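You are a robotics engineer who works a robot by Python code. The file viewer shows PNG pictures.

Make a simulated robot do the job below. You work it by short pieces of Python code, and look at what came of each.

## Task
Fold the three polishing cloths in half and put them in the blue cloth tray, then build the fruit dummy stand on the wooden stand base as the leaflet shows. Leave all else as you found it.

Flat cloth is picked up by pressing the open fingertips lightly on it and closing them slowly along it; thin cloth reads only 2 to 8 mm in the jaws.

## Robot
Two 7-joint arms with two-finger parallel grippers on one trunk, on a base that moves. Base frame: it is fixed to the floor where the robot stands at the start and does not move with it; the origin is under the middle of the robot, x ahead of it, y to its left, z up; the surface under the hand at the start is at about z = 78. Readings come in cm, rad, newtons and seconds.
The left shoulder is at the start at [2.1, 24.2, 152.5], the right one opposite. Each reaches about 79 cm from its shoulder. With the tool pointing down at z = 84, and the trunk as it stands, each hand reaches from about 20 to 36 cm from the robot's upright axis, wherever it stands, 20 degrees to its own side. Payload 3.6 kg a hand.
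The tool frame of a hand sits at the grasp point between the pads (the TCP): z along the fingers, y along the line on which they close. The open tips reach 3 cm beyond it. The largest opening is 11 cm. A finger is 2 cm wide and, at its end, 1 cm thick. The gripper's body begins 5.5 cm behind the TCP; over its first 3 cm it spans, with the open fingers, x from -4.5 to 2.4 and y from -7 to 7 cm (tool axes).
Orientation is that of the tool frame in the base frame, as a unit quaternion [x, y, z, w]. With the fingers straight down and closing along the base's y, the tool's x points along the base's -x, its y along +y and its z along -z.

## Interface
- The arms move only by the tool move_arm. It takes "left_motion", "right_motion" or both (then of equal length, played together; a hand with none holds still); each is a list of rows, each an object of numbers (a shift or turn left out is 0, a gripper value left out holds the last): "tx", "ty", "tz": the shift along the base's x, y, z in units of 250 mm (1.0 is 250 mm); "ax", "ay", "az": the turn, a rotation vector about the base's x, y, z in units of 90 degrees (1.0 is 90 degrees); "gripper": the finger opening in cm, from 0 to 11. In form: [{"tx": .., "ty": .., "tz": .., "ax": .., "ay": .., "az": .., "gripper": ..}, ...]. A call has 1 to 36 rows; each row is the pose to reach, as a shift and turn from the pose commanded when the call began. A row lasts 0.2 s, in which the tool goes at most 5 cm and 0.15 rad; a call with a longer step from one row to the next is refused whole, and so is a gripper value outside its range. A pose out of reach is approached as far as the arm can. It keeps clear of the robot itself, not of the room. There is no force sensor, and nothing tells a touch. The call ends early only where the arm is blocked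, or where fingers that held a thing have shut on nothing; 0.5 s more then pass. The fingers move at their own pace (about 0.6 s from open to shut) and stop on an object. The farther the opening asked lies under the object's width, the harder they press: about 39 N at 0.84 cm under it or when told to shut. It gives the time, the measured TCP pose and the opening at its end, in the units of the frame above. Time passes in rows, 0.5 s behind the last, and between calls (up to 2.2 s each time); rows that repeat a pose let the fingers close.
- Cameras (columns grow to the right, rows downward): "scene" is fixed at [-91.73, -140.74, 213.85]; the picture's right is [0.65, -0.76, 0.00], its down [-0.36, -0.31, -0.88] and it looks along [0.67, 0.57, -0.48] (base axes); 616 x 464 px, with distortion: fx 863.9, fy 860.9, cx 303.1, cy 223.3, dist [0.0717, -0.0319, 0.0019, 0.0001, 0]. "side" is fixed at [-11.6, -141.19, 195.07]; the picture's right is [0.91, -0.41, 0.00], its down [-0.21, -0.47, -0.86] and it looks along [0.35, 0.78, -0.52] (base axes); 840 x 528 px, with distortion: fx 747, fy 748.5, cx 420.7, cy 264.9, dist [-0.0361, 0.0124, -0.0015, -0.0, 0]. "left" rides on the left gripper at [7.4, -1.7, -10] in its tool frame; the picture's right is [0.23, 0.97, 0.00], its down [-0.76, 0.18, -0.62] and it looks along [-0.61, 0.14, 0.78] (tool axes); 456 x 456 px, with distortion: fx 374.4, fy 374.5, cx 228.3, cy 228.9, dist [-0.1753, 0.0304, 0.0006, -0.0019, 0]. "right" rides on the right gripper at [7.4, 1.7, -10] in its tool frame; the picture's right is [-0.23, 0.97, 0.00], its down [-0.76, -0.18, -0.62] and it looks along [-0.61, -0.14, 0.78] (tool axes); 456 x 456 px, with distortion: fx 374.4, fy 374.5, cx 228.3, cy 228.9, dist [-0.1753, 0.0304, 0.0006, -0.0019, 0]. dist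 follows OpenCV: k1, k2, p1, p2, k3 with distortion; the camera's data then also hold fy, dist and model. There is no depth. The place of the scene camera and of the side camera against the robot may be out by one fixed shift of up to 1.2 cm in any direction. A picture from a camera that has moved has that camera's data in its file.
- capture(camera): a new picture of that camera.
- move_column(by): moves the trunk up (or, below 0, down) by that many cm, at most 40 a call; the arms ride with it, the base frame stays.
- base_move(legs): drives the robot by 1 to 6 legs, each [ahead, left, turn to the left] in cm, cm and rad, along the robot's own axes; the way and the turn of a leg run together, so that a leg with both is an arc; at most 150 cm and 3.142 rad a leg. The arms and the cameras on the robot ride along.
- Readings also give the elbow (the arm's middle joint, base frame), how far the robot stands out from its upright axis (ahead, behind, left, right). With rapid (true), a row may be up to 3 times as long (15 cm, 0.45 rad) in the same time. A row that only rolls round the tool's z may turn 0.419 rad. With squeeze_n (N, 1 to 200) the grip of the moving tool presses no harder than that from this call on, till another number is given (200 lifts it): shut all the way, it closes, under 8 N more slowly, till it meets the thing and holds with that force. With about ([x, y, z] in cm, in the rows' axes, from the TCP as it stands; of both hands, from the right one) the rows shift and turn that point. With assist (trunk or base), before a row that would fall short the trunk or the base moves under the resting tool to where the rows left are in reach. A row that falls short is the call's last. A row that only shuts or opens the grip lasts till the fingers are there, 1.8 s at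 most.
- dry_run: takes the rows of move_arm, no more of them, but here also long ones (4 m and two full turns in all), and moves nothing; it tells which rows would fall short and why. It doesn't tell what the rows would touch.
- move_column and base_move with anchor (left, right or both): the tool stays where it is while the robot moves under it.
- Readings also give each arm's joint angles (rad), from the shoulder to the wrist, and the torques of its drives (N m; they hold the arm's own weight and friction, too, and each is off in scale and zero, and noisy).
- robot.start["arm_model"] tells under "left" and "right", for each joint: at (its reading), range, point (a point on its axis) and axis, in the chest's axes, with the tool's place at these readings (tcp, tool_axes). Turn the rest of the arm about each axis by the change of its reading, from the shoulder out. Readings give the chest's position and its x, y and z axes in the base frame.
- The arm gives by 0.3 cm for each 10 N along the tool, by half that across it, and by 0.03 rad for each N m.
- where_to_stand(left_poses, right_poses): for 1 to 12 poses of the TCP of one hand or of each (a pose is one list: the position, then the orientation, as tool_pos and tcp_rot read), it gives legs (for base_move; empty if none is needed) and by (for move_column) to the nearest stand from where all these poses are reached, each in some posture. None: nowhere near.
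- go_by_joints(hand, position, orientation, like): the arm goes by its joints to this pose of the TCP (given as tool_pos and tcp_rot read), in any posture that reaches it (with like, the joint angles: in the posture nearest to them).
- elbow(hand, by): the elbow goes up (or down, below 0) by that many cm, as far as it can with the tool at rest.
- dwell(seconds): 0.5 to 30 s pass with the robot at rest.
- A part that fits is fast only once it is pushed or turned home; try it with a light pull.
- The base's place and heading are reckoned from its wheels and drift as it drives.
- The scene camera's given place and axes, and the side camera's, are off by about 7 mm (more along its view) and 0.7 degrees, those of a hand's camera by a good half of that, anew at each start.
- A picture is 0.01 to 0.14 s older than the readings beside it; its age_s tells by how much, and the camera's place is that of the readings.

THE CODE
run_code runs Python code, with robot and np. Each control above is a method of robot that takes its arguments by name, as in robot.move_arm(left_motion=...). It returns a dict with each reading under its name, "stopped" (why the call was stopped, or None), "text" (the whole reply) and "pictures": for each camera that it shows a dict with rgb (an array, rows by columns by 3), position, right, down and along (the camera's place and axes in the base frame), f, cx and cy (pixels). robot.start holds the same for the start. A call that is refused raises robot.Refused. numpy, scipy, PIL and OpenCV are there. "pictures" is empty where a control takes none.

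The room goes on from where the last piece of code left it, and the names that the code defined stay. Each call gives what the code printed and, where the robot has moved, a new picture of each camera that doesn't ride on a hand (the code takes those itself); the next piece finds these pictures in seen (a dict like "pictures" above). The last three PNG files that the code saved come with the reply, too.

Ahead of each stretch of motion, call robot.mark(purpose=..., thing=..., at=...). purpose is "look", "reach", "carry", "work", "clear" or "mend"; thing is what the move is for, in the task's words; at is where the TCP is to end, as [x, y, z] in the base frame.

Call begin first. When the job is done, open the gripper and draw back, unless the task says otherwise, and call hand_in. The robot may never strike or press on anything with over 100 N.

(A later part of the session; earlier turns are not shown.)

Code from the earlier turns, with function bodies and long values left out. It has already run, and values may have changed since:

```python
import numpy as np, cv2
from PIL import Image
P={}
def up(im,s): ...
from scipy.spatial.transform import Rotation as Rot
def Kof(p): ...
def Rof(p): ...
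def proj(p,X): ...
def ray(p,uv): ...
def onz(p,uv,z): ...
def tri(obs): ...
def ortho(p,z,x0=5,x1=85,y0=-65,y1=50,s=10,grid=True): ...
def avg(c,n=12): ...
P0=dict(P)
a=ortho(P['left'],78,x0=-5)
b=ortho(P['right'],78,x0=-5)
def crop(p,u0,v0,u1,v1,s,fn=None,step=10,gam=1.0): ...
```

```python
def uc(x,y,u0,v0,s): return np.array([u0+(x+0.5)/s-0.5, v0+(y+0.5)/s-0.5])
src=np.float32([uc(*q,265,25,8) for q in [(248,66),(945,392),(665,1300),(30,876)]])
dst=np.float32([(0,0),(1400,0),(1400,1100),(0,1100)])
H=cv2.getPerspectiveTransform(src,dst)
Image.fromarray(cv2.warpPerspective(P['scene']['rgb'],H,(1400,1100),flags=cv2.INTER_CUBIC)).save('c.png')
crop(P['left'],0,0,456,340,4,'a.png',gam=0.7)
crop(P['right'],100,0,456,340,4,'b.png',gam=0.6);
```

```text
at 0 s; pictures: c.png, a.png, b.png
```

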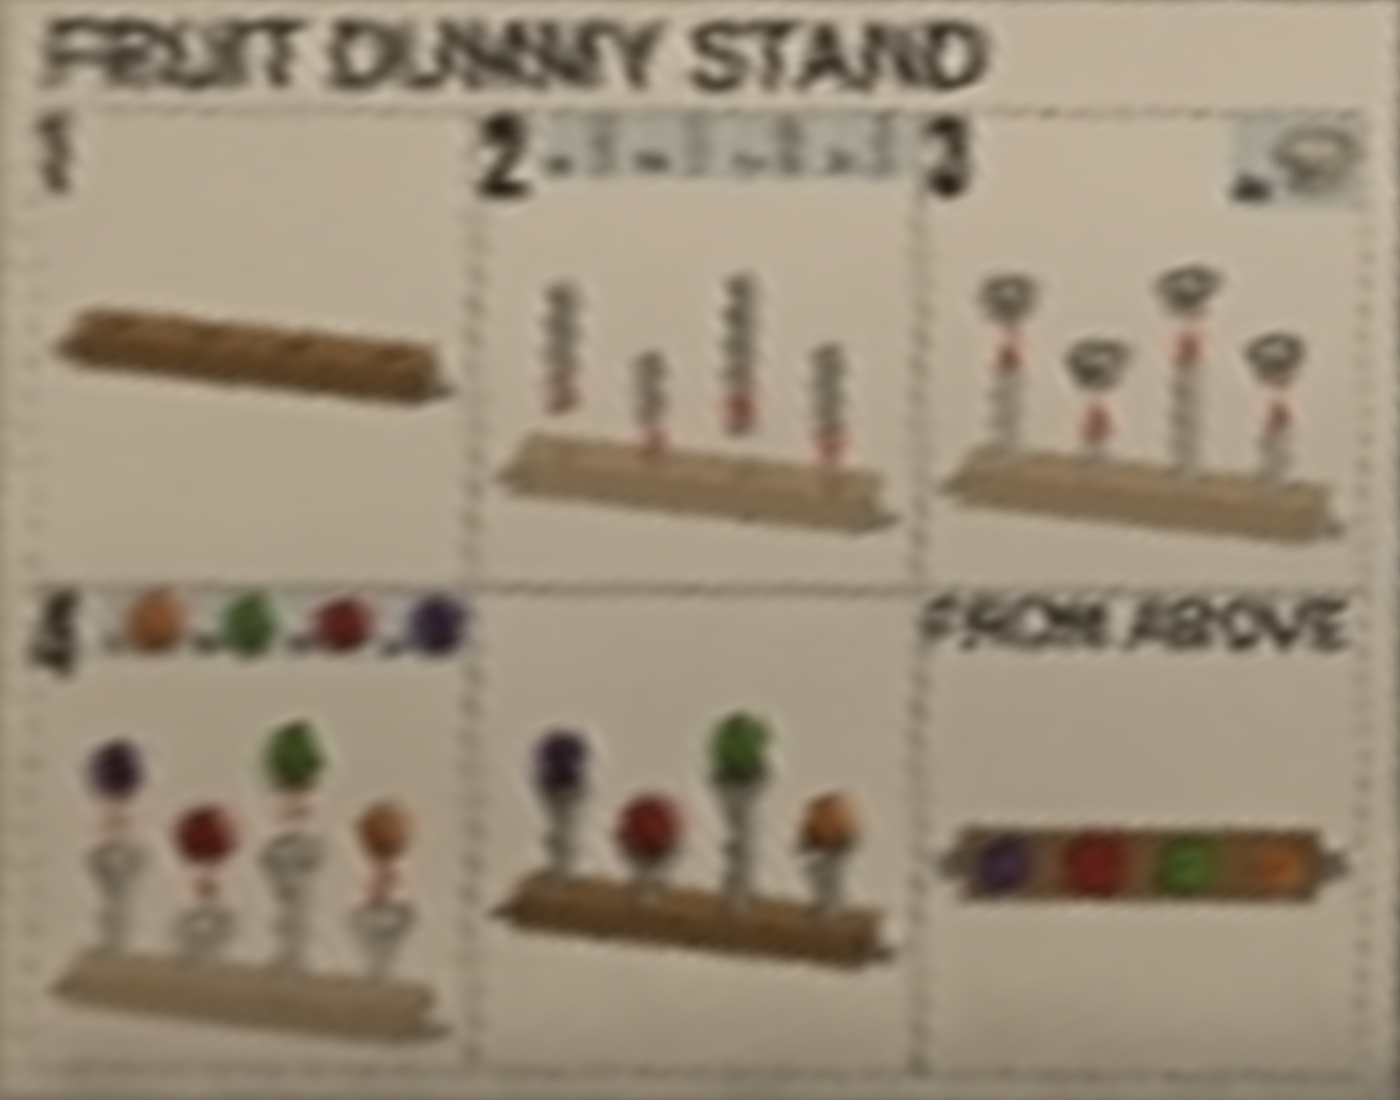

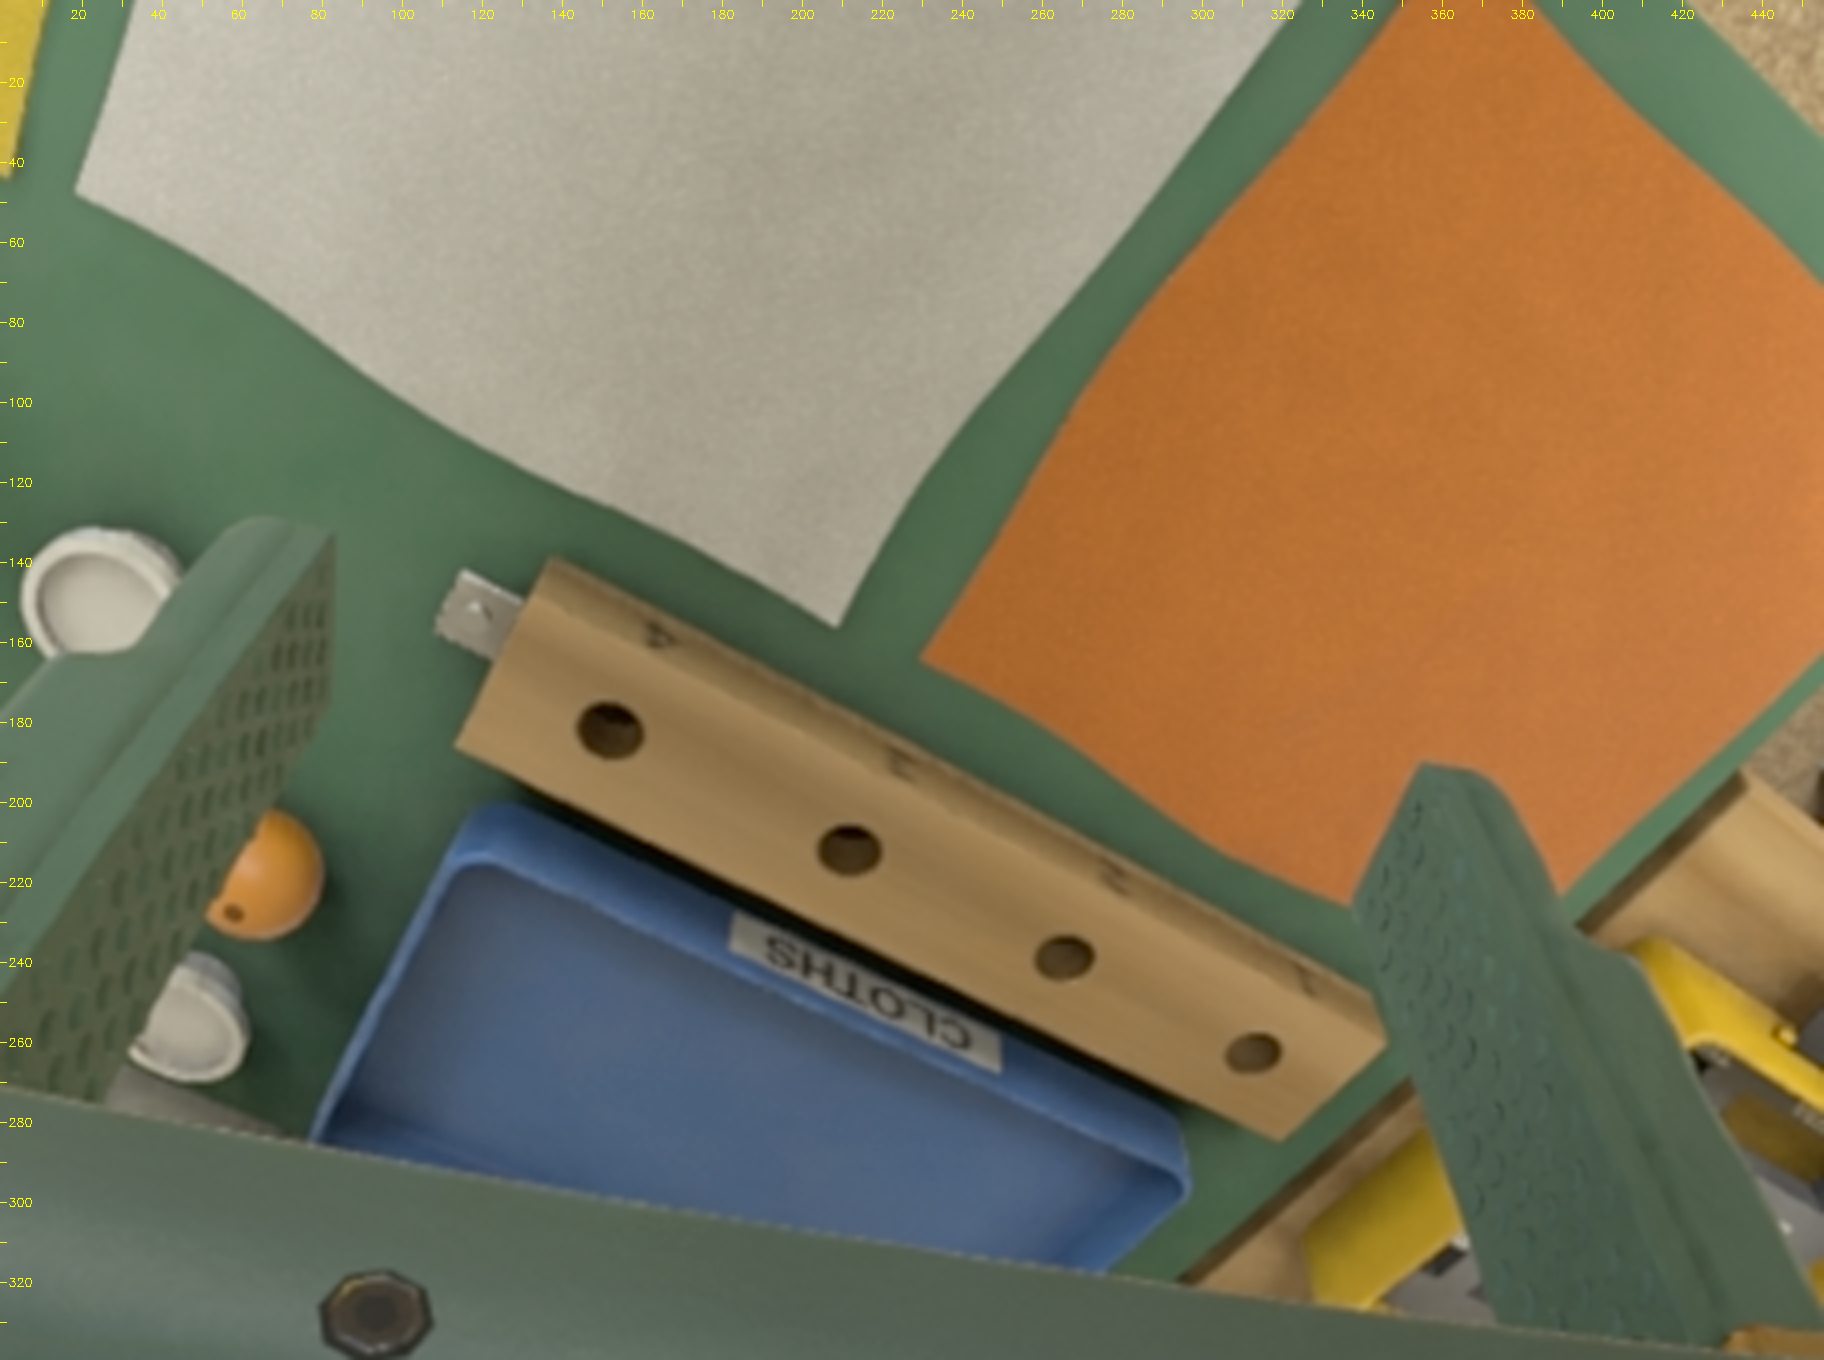

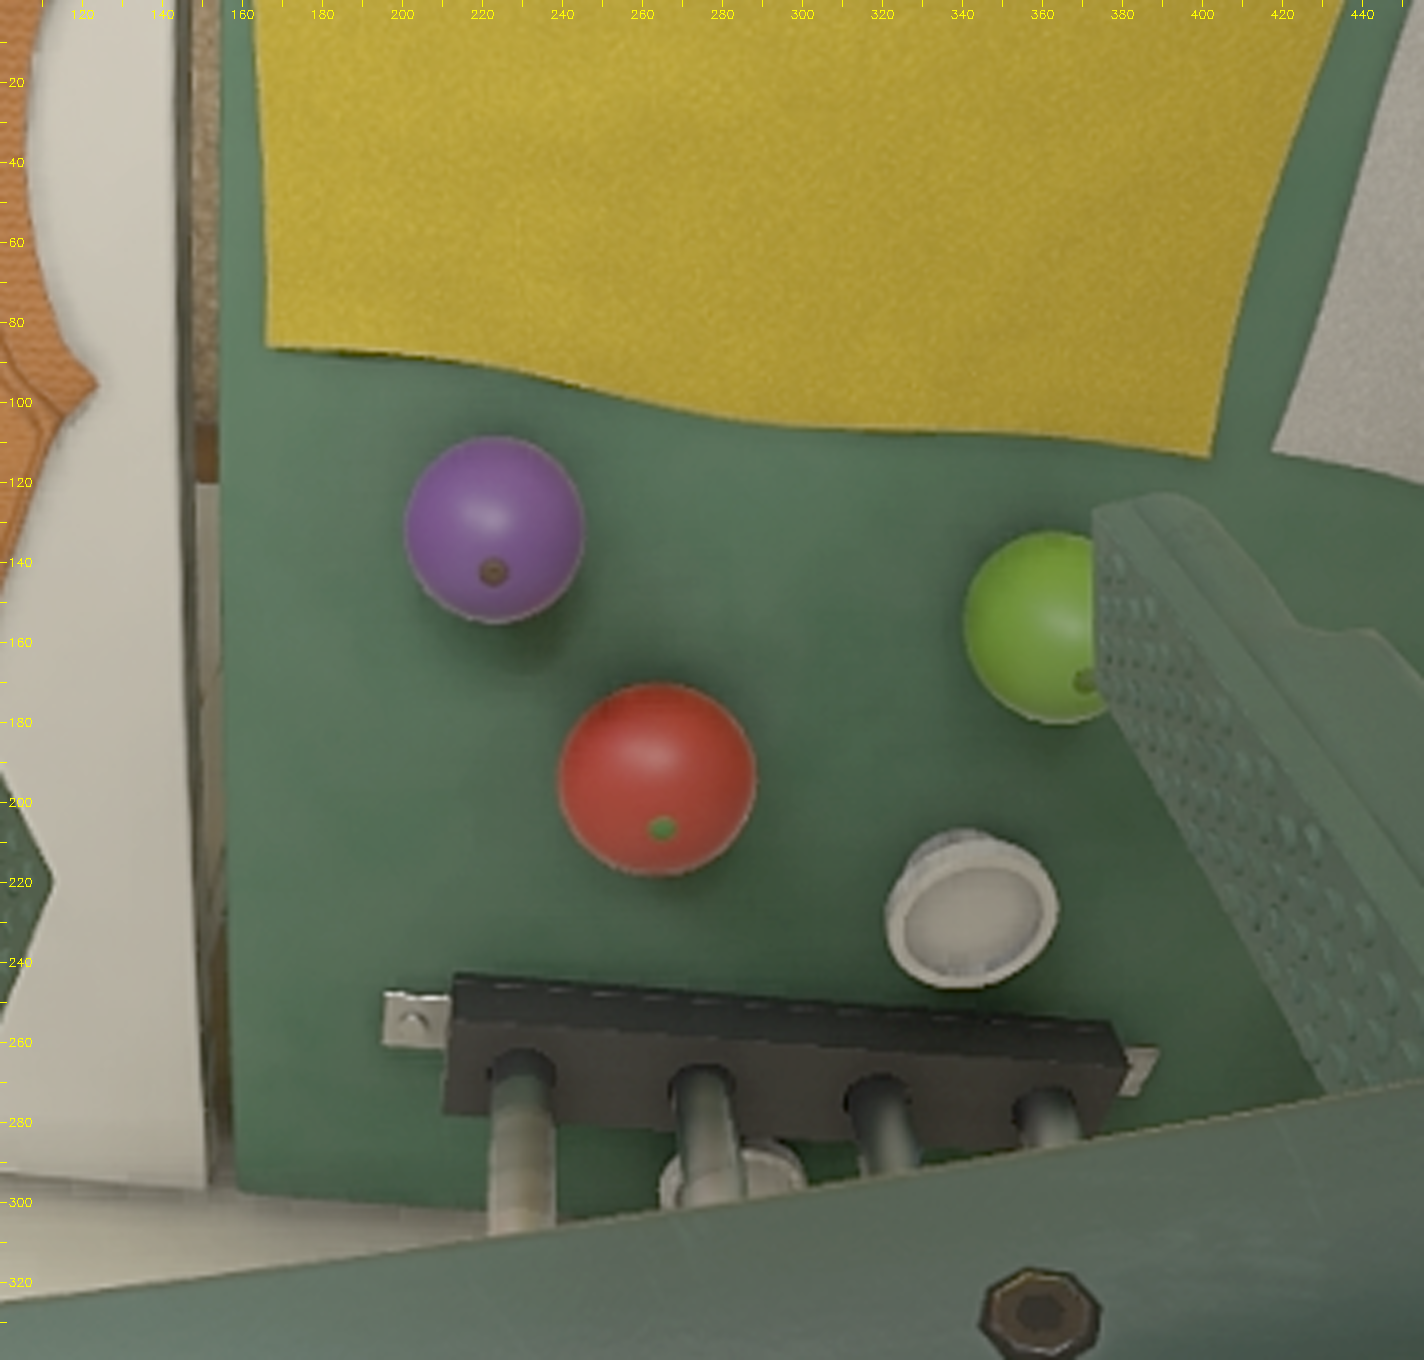

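```python
from scipy.optimize import least_squares
raw={'side':((310,260,5),dict(OnR=(116,366),WnL=(121,391),WnR=(103,716),YnL=(110,757),YnR=(110,1187),YfR=(741,1143),YfL=(665,719),WfR=(651,696),
 pd=(811,944),rd=(956,844),gd=(778,684),od=(996,438),pc=(808,988),rc=(954,885),gc=(775,733),oc=(993,474),cA=(869,571),cB=(997,710),cC=(1163,465),cD=(1312,765),rs=(1257,1008),bs=(741,483),
 R1=(1146,555),R2=(1194,511),R3=(1219,688),R4=(1256,741),TfR=(1528,1108))),
'scene':((120,250,5),dict(OnL=(73,203),OnR=(243,411),OfR=(660,284),WnL=(260,428),WnR=(443,688),WfL=(688,301),WfR=(900,543),YnL=(473,716),YnR=(718,1030),YfR=(1197,840),YfL=(924,555),
 pd=(1191,664),rd=(1250,564),gd=(1040,485),od=(1072,263),pc=(1189,708),rc=(1248,602),gc=(1038,532),oc=(1071,299),cA=(1027,394),cB=(1196,469),cC=(1203,256),cD=(1458,442),rs=(1513,631),bs=(855,362),
 R1=(1269,314),R2=(1339,256),R3=(1405,386),R4=(1481,406),h4=(811,276),h3=(739,207),TfR=(1745,648))),
'left':((0,0,4),dict(YfL=(9,178),WfR=(74,193),WfL=(837,628),OfR=(919,659),od=(233,913),bs=(479,612),h4=(610,730),h3=(849,850),cA=(103,607),oc=(262,874))),
'right':((100,0,4),dict(YfR=(266,347),YfL=(1211,458),WfR=(1271,451),pd=(493,572),rd=(662,828),gd=(1086,680),pc=(495,529),rc=(657,779),gc=(1059,626),cB=(972,913),rs=(414,1022),TfR=(237,1191)))}
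OBS={c:{k:uc(*v,*o) for k,v in d.items()} for c,(o,d) in raw.items()}
names=sorted({k for c in OBS for k in OBS[c]})
flat=[k for k in names if k[0] in 'OWY']
def adj(p,d):
    q=dict(p); R=Rot.from_rotvec(d[3:6]).as_matrix()
    q['position']=p['position']+d[:3]
    for k in ['right','down','along']: q[k]=R@p[k]
    return q
cams=['side','scene','left','right']
X0=[]
for k in names:
    o=[(P0[c],OBS[c][k]) for c in cams if k in OBS[c]]
    X0.append(tri(o)[0] if len(o)>1 else onz(*o[0],78))
def res(x):
    d=x[:24].reshape(4,6); zt=x[24]; X=x[25:].reshape(-1,3); r=[]
    for i,c in enumerate(cams):
        q=adj(P0[c],d[i]); ks=list(OBS[c])
        r+=list(((proj(q,X[[names.index(k) for k in ks]])-np.array([OBS[c][k] for k in ks]))/0.4).ravel())
        sp,sr=(0.9,0.009) if i<2 else (0.35,0.006)
        r+=list(d[i,:3]/sp)+list(d[i,3:]/sr)
    r+=[(X[names.index(k),2]-zt)/0.08 for k in flat]
    r.append((zt-78.2)/0.6)
    return np.array(r)
s=least_squares(res,np.r_[np.zeros(24),78,np.ravel(X0)],loss='soft_l1')
np.set_printoptions(precision=2,suppress=True,linewidth=160)
D=s.x[:24].reshape(4,6); print(D[:,:3],np.degrees(D[:,3:]),s.x[24],np.sqrt(np.mean(s.fun**2)))
PT=dict(zip(names,s.x[25:].reshape(-1,3)))
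for k in names: print(k,PT[k])
DC=dict(zip(cams,D))
PA={c:adj(P0[c],DC[c]) for c in cams}
```

```text
[[-0.08  0.67 -0.59]
 [ 0.22 -0.23  0.28]
 [-0.04  0.26  0.26]
 [ 0.02 -0.39 -0.15]] [[-0.16  0.39 -0.17]
 [ 0.15 -0.54  0.15]
 [-0.07 -0.14  0.26]
 [ 0.13  0.23 -0.57]] 78.08242215825635 0.4714927261278531
OfR [55.5   3.02 78.05]
OnL [39.28 34.58 78.08]
OnR [31.7  11.41 78.09]
R1 [ 67.3  -30.72  84.74]
R2 [ 65.92 -35.84  91.43]
R3 [ 63.84 -41.76  86.93]
R4 [ 61.41 -47.79  89.79]
TfR [ 67.71 -60.26  77.74]
WfL [55.01  0.33 78.1 ]
WfR [ 46.05 -23.03  78.02]
WnL [31.24  9.43 78.08]
WnR [ 22.45 -13.75  78.07]
YfL [ 45.85 -24.86  78.18]
YfR [ 37.69 -48.64  78.09]
YnL [ 21.88 -16.46  78.07]
YnR [ 13.85 -40.16  78.08]
bs [ 56.92 -10.59  77.96]
cA [ 57.9  -21.71  80.23]
cB [ 58.46 -32.74  80.28]
cC [ 74.93 -20.75  80.34]
cD [ 69.43 -41.71  80.34]
gc [ 48.85 -29.92  80.41]
gd [ 48.72 -30.15  83.5 ]
h3 [61.28  2.11 80.7 ]
h4 [58.5  -5.84 80.77]
oc [ 67.52 -17.13  79.64]
od [ 67.37 -17.29  82.05]
pc [ 43.04 -44.02  80.15]
pd [ 43.02 -44.05  82.73]
rc [ 51.43 -41.37  80.2 ]
rd [ 51.37 -41.42  82.64]
rs [ 60.56 -51.17  78.09]
at 0 s; pictures: none, as the robot has not moved
```

```python
TH=np.radians(-18.8)
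U=np.array([np.cos(TH),np.sin(TH),0]);V=np.array([-np.sin(TH),np.cos(TH),0]);Z=np.array([0,0,1.])
RT=np.c_[U,V,Z]
def T(X): return np.array(X)@RT      # base -> table axes
def B(t): return np.array(t,float)@RT.T
for k in names: print(k,T(PT[k]))
def orthoT(p,z,u0=15,u1=90,v0=-45,v1=55,s=12,grid=10,gam=0.8):
    us=u1-(np.arange(int((u1-u0)*s)))/s; vs=v1-(np.arange(int((v1-v0)*s)))/s
    UU,VV=np.meshgrid(us,vs,indexing='ij')
    uv=proj(p,B(np.c_[UU.ravel(),VV.ravel(),np.full(UU.size,z)])).reshape(*UU.shape,2).astype(np.float32)
    im=cv2.remap(p['rgb'],uv[...,0],uv[...,1],cv2.INTER_CUBIC)
    im=((im/255.)**gam*255).astype(np.uint8)
    if grid:
        ov=im.copy()
        for x in np.arange(np.ceil(u0/grid)*grid,u1+.01,grid):
            r=int(round((u1-x)*s)); cv2.line(ov,(0,r),(im.shape[1],r),(255,255,255),1); cv2.putText(im,'%g'%x,(2,r-2),0,0.45,(255,255,0),1); cv2.putText(ov,'%g'%x,(2,r-2),0,0.45,(255,255,0),1)
        for y in np.arange(np.ceil(v0/grid)*grid,v1+.01,grid):
            c=int(round((v1-y)*s)); cv2.line(ov,(c,0),(c,im.shape[0]),(255,255,255),1); cv2.putText(im,'%g'%y,(c+2,12),0,0.45,(255,255,0),1); cv2.putText(ov,'%g'%y,(c+2,12),0,0.45,(255,255,0),1)
        im=cv2.addWeighted(im,0.6,ov,0.4,0)
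    return im
def save(im,fn): Image.fromarray(im).save(fn)
save(orthoT(PA['side'],78,u1=95),'a.png'); save(orthoT(PA['left'],78,u1=95),'b.png')
# tray rim corners
for nm,a,b in [('nearR',(850,385),(462,865)),('nearL',(768,80),(1188,1190))]:
    X,e=tri([(PA['side'],uc(*a,310,260,5)),(PA['left'],uc(*b,0,0,4))]); print(nm,T(X),e)
for z in (81,82):
  for q in [(850,385),(768,80),(1062,58),(1186,368)]: print(z,T(onz(PA['side'],uc(*q,310,260,5),z)))
for q in [(610,730),(849,850),(1064,957),(1253,1053),(455,745),(1280,1140),(1388,1043)]: print(T(onz(PA['left'],uc(*q,0,0,4),80.75)))
# shelf
for a,b in [((516,222),uc(558,1048,250,20,6)),((481,147),uc(48,697,250,20,6)),((589,219),uc(858,960,250,20,6)),((584,92),uc(945,392,265,25,8)),((535,37),uc(248,66,265,25,8))]:
    X,e=tri([(PA['side'],a),(PA['scene'],b)]); print('shelf',T(X),e)
```

```text
OfR [51.56 20.75 78.05]
OnL [26.04 45.4  78.08]
OnR [26.33 21.02 78.09]
R1 [73.61 -7.4  84.74]
R2 [ 73.96 -12.68  91.43]
R3 [ 73.89 -18.96  86.93]
R4 [ 73.54 -25.45  89.79]
TfR [ 83.51 -35.22  77.74]
WfL [51.96 18.04 78.1 ]
WfR [51.01 -6.96 78.02]
WnL [26.53 19.   78.08]
WnR [25.69 -5.78 78.07]
YfL [51.42 -8.76 78.18]
YfR [ 51.36 -33.9   78.09]
YnL [26.01 -8.53 78.07]
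YnR [ 26.05 -33.55  78.08]
bs [57.29  8.32 77.96]
cA [61.81 -1.89 80.23]
cB [ 65.89 -12.16  80.28]
cC [77.62  4.5  80.34]
cD [ 79.17 -17.11  80.34]
gc [ 55.89 -12.58  80.41]
gd [ 55.83 -12.84  83.5 ]
h3 [57.33 21.74 80.7 ]
h4 [57.26 13.32 80.77]
oc [69.43  5.54 79.64]
od [69.35  5.34 82.05]
pc [ 54.93 -27.8   80.15]
pd [ 54.92 -27.83  82.73]
rc [ 62.02 -22.59  80.2 ]
rd [ 61.98 -22.66  82.64]
rs [ 73.82 -28.93  78.09]
nearR [63.34 11.16 81.65] [array([ 0.9, -0.9]), array([ 0.2, -2.4])]
nearL [63.47 40.34 81.39] [array([ 0.6, -1. ]), array([-0.2, -2.1])]
81 [63.24 11.66 81.  ]
81 [63.34 40.45 81.  ]
81 [80.44 40.97 81.  ]
81 [80.38 11.24 81.  ]
82 [62.99 10.35 82.  ]
82 [63.09 38.88 82.  ]
82 [80.03 39.4  82.  ]
82 [79.98  9.94 82.  ]
[57.27 13.32 80.75]
[57.31 21.72 80.75]
[57.29 30.12 80.75]
[57.33 38.56 80.75]
[60.26  9.44 80.75]
[60.29 42.46 80.75]
[54.35 42.5  80.75]
shelf [ 67.79   0.43 118.65] [array([-0.1,  2.8]), array([-0.4, -2.2])]
shelf [ 68.11  46.4  117.46] [array([ 0.1, -0.5]), array([0. , 0.5])]
shelf [ 84.09   1.42 118.2 ] [array([-0. ,  1.5]), array([-0.2, -1.2])]
shelf [ 80.3    2.83 146.67] [array([ 0.3, -1.3]), array([-0. ,  1.1])]
shelf [ 80.39  45.38 146.47] [array([ 0.3, -1.2]), array([-0. ,  1.1])]
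at 0 s; pictures: a.png, b.png
```

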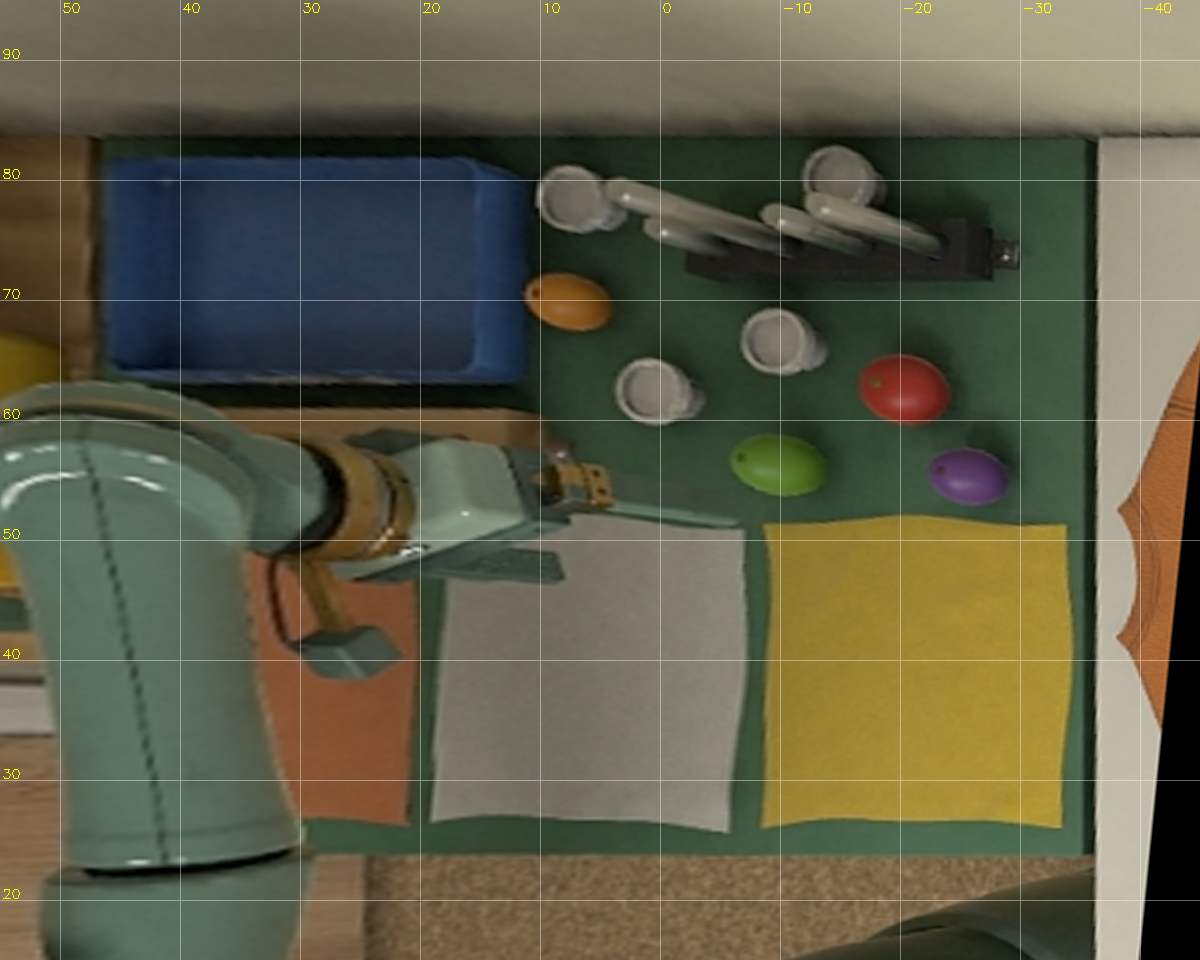

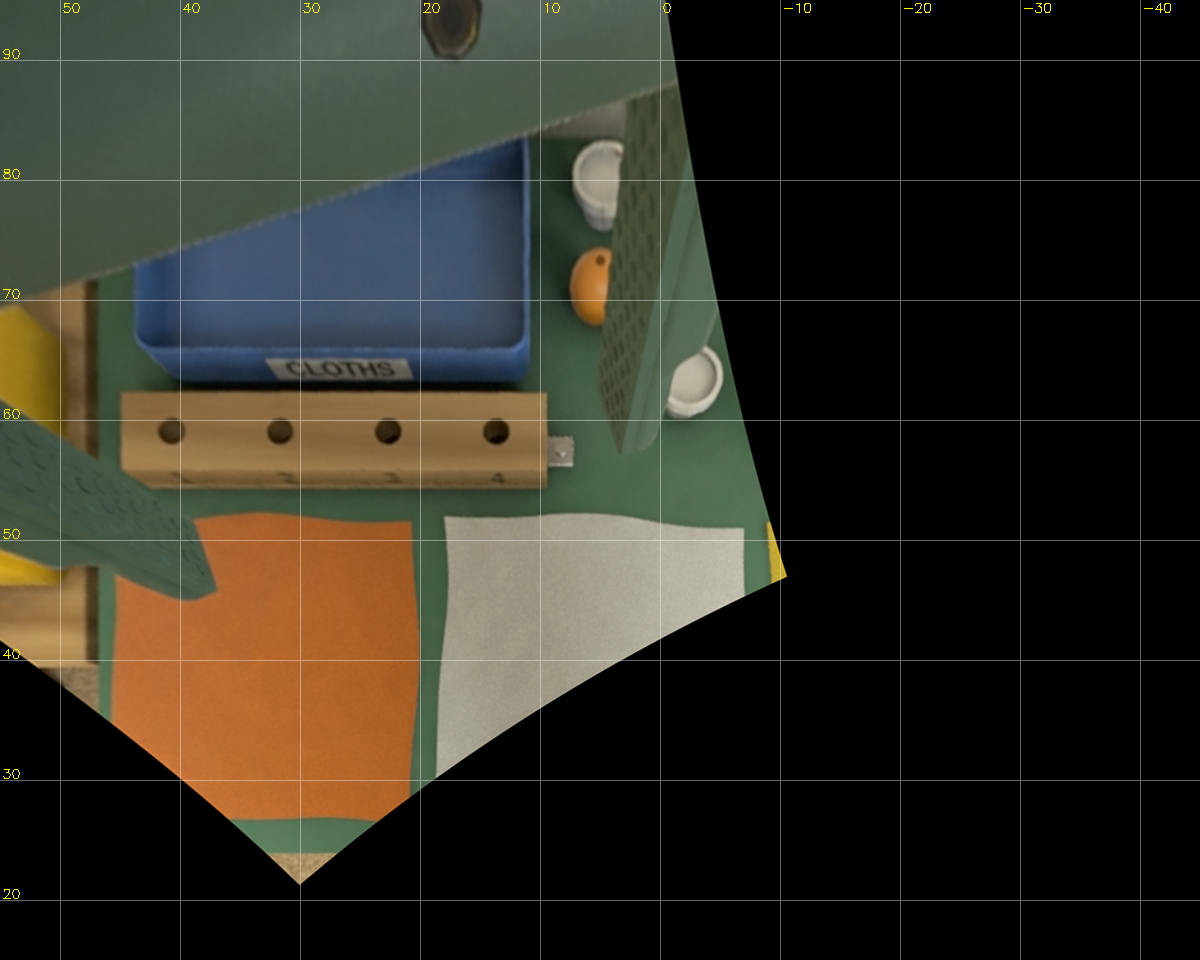

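```python
im=up(PA['side']['rgb'][:, :420],2).copy()
for z in range(40,170,10):
    for x in (-20,-10,0,10,20):
        q=proj(PA['side'],[x,0,z])[0]; cv2.circle(im,(int(q[0]*2+.5),int(q[1]*2+.5)),3,(255,0,0),-1)
    cv2.putText(im,str(z),(int(q[0]*2+6),int(q[1]*2)),0,0.5,(255,255,0),1)
save(im,'a.png')
im=up(PA['scene']['rgb'][200:, :320],4).copy()
for (u,v) in [(26,44),(81,44),(26,-33),(42,50)]:
    for z in range(0,80,10):
        q=proj(PA['scene'],B([u,v,z]))[0]; cv2.circle(im,(int(q[0]*4+1.5),int((q[1]-200)*4+1.5)),3,(255,0,0),-1)
save(im,'b.png')
qd=[0,1,0,0]
for pos in ([45,24,81],[60,24,81],[70,24,81],[80,24,81],[80,24,50],[80,24,100]):
    r=robot.where_to_stand(left_poses=[pos+qd]); print(pos,r['text'])
```

```text
[45, 24, 81] legs: []
by: -30.0
[60, 24, 81] legs: []
by: -50.0
[70, 24, 81] legs: [[15.0, 0.0, 0.0]]
by: -40.0
[80, 24, 81] legs: [[15.0, 0.0, 0.0], [0.0, 0.0, -0.524]]
by: -40.0
[80, 24, 50] legs: [[7.5, 37.5, 0.0], [0.0, 0.0, -1.047]]
by: -60.0
[80, 24, 100] legs: [[15.0, 7.5, 0.0], [0.0, 0.0, -0.524]]
by: -30.0
at 0 s; pictures: scene, side, a.png, b.png
```

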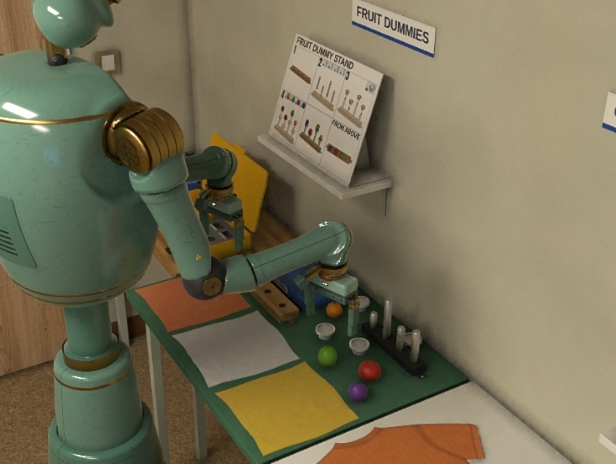

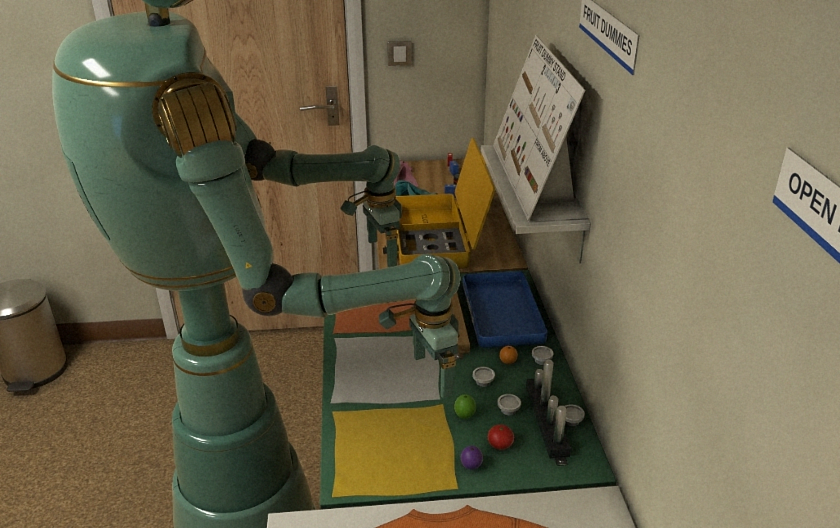

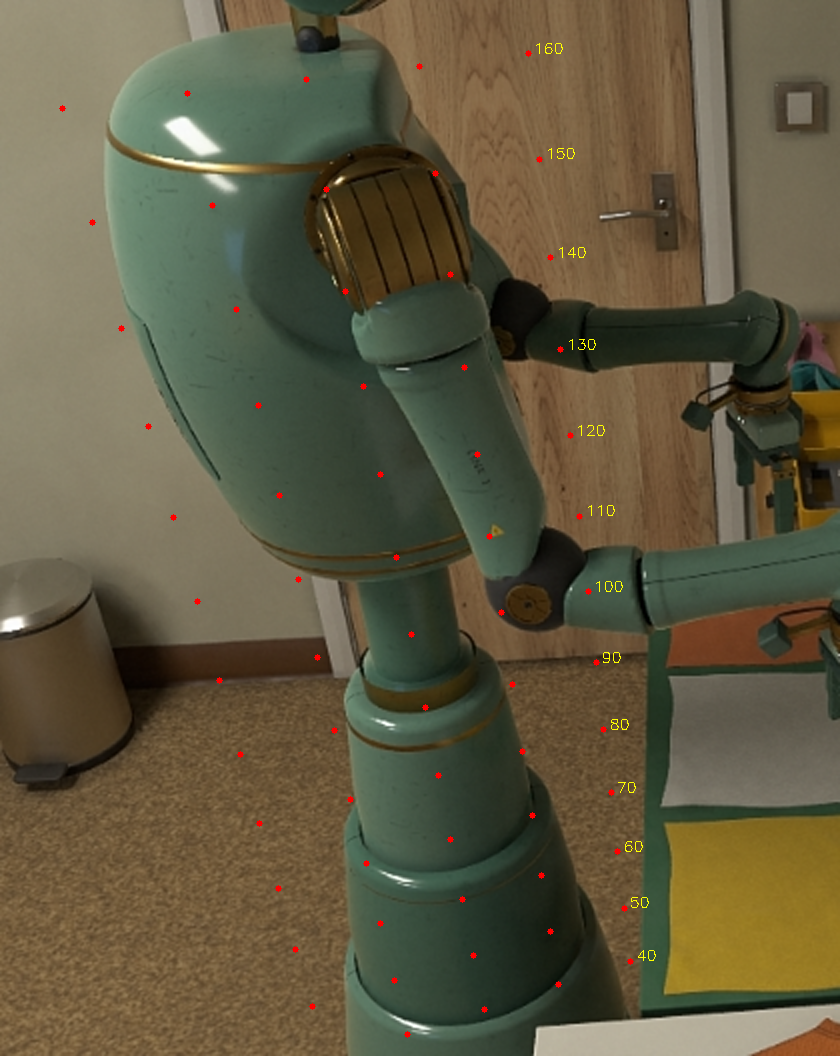

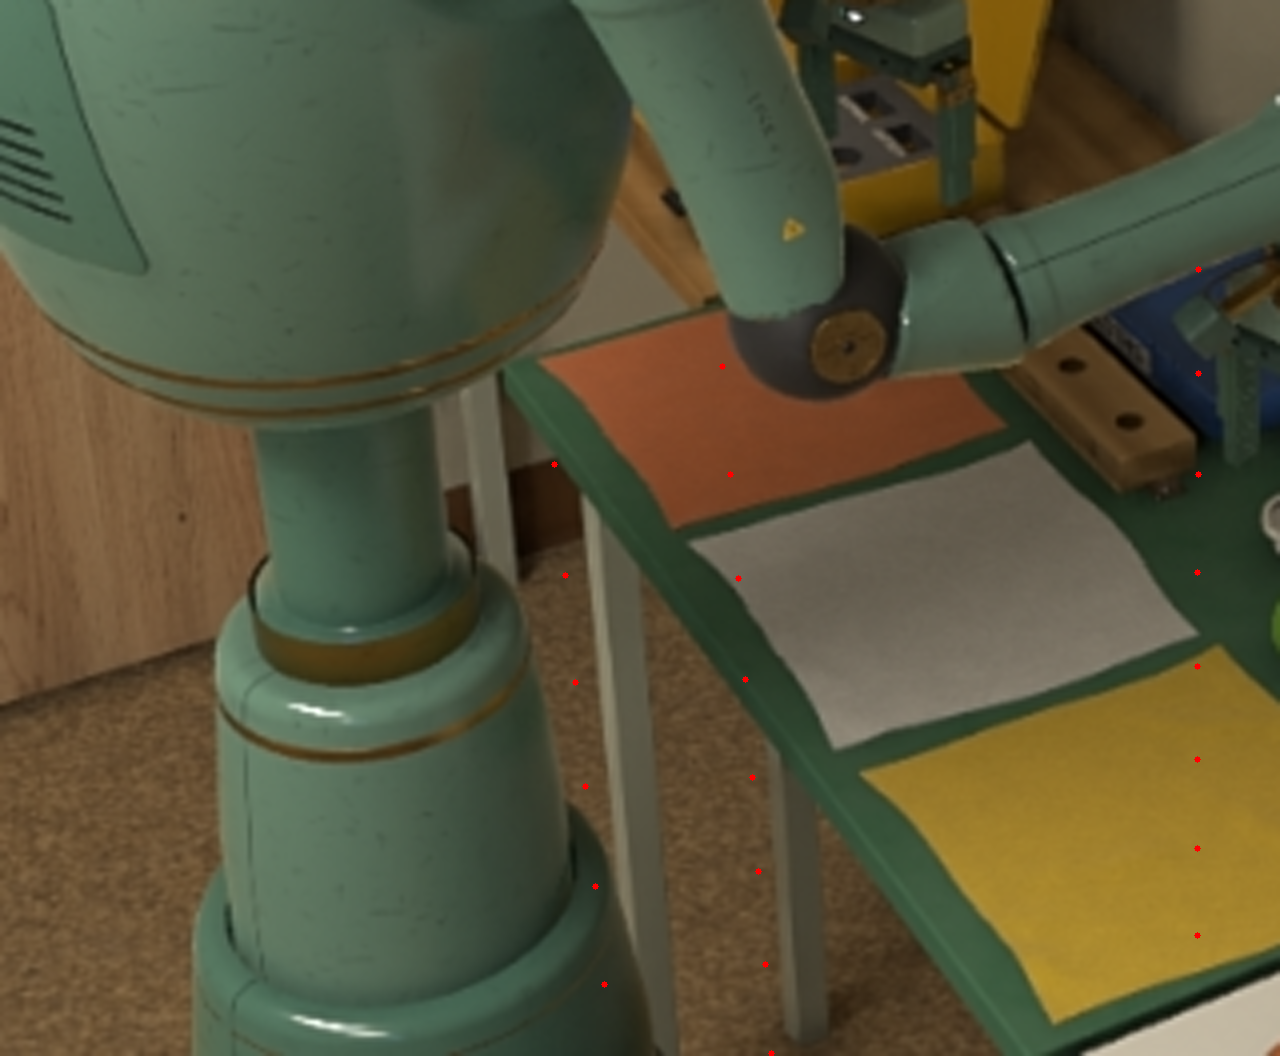

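```python
ims=[ortho(PA['side'],z,x0=-50,x1=50,y0=-50,y1=60,s=5) for z in (0,15,25)]
save(np.hstack(ims),'a.png')
crop(PA['side'],360,120,560,290,6,'b.png')
AM=robot.start['arm_model']
def fk(h,q):
    m=AM[h]; R=np.eye(3); t=np.zeros(3); pts=[]
    for i in range(7):
        a=np.array(m['axis'][i]);a=a/np.linalg.norm(a); p=np.array(m['point'][i])
        pts.append(R@p+t)
        th=q[i]-m['at'][i]; K=np.array([[0,-a[2],a[1]],[a[2],0,-a[0]],[-a[1],a[0],0]])
        Ri=np.eye(3)+np.sin(th)*K+(1-np.cos(th))*K@K
        t=t+R@(p-Ri@p); R=R@Ri
    return R@np.array(m['tcp'])+t, R@np.array(m['tool_axes']).T, np.array(pts)
for h in ('left','right'):
    p,R,pts=fk(h,robot.start[h+'_joint angles']); print(p,R,pts, np.linalg.norm(pts[3]-pts[1]),np.linalg.norm(pts[5]-pts[3]))
    p,R,pts=fk(h,np.zeros(7)); print('zero',p,pts)
r=robot.dry_run(left_motion=[dict(tx=0.1,tz=-0.9)]); print(r)
```

```text
[ 40.96  -0.87 -43.13] [[-1.  0.  0.]
 [ 0.  1.  0.]
 [-0.  0. -1.]] [[  1.95  17.39   0.02]
 [  1.95  24.19   0.02]
 [  6.29  22.56  -8.12]
 [ 18.28  17.   -25.74]
 [ 25.98  11.33 -27.16]
 [ 40.95  -0.92 -24.13]
 [ 40.96  -0.91 -29.63]] 31.335125481104836 28.94942321963251
zero [  1.98  24.19 -78.98] [[  1.95  17.39   0.02]
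 [  1.95  24.19   0.02]
 [  1.96  24.19  -9.34]
 [  4.87  24.19 -31.18]
 [  1.96  24.18 -40.4 ]
 [  1.97  24.18 -59.98]
 [  1.98  24.19 -65.48]]
[ 35.35 -41.31 -46.61] [[-1.   -0.01  0.01]
 [-0.01  1.    0.  ]
 [-0.01 -0.   -1.  ]] [[  1.95 -17.34   0.03]
 [  1.95 -24.15   0.03]
 [  3.21 -25.49  -9.15]
 [  8.78 -29.73 -30.04]
 [ 17.51 -33.72 -31.21]
 [ 35.2  -41.31 -27.61]
 [ 35.25 -41.32 -33.11]] 31.335348990534452 28.949103552009227
zero [  1.96 -24.15 -78.97] [[  1.95 -17.34   0.03]
 [  1.95 -24.15   0.03]
 [  1.95 -24.15  -9.33]
 [  4.87 -24.15 -31.17]
 [  1.96 -24.15 -40.39]
 [  1.96 -24.15 -59.97]
 [  1.96 -24.16 -65.47]]
{'stopped': None, 'text': "left hand would fall short: row 1 (row 1: the arm would meet the robot's body; short by 10.8 cm and 0.0 rad; the last pose is in reach with the trunk moved by -20.0 cm; with assist the robot looks for a place from which the rows are in reach)", 'left hand would fall short': "row 1 (row 1: the arm would meet the robot's body; short by 10.8 cm and 0.0 rad; the last pose is in reach with the trunk moved by -20.0 cm; with assist the robot looks for a place from which the rows are in reach)", 'pictures': {}}
at 0 s; pictures: scene, side, a.png, b.png
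```

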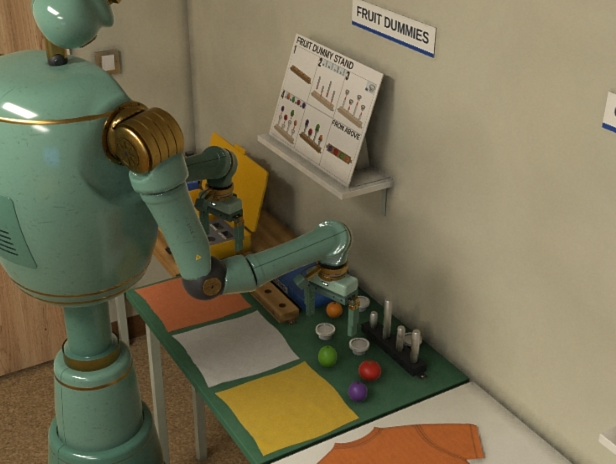

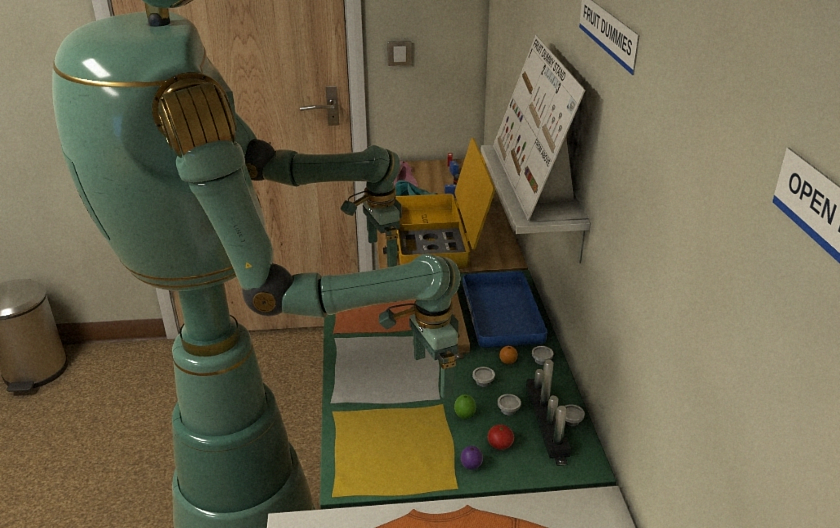

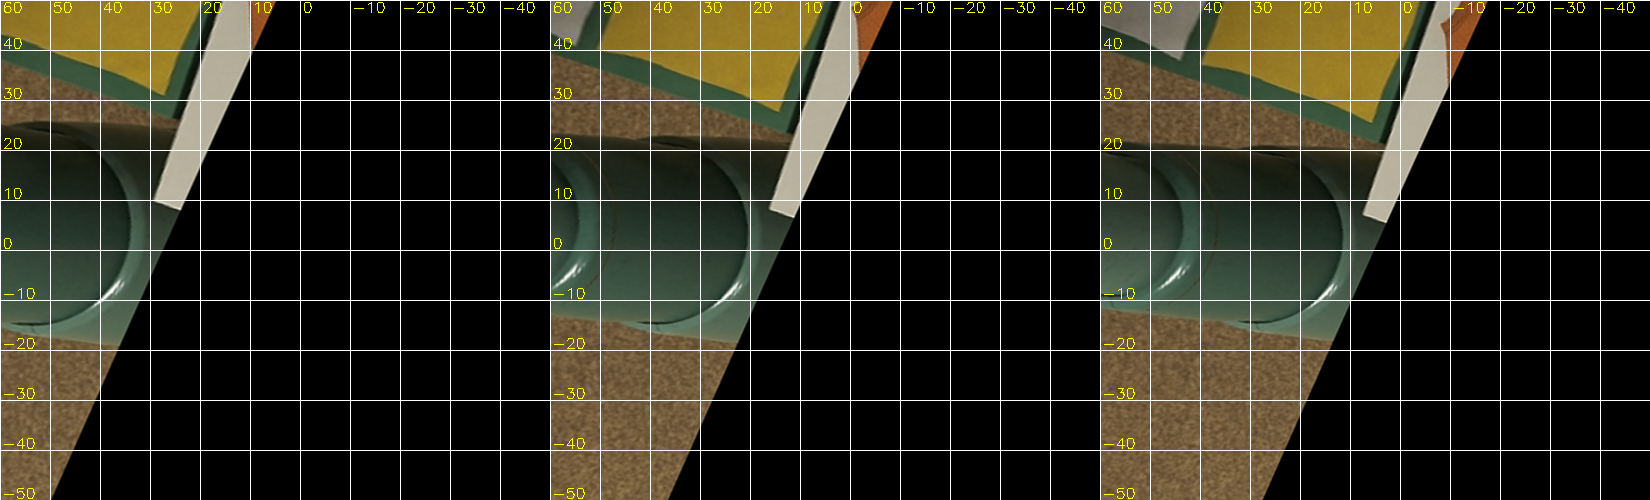

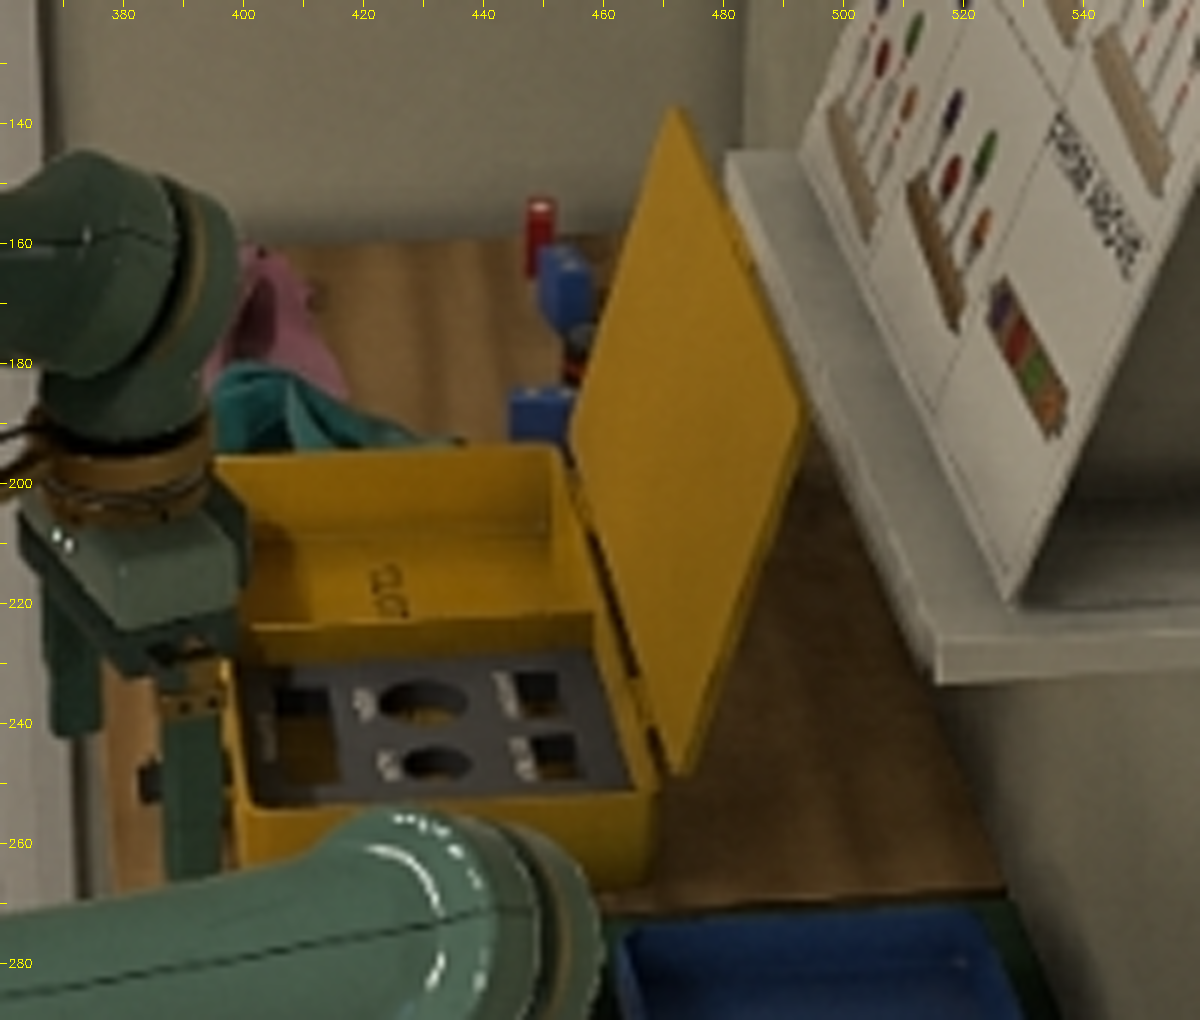

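```python
import time
t0=time.time()
for z in (110,95,81,70,60,50,35):
    lo,hi=40,100;best=None
    while hi-lo>1:
        m=(lo+hi)/2
        r=robot.where_to_stand(left_poses=[[m,24.4,z]+qd])
        if r.get('legs') is not None and len(r['legs'])==0: lo=m;best=r['by']
        else: hi=m
    print(z,lo,best,time.time()-t0)
```

```text
110 48.4375 -10.0 0.9087631702423096
95 53.125 -30.0 1.86549711227417
81 61.5625 -50.0 2.9492125511169434
70 68.125 -60.0 4.086555242538452
60 67.1875 -60.0 5.213350772857666
50 65.3125 -60.0 6.23179292678833
35 55.0 -60.0 7.096598863601685
at 0 s; pictures: scene, side
```

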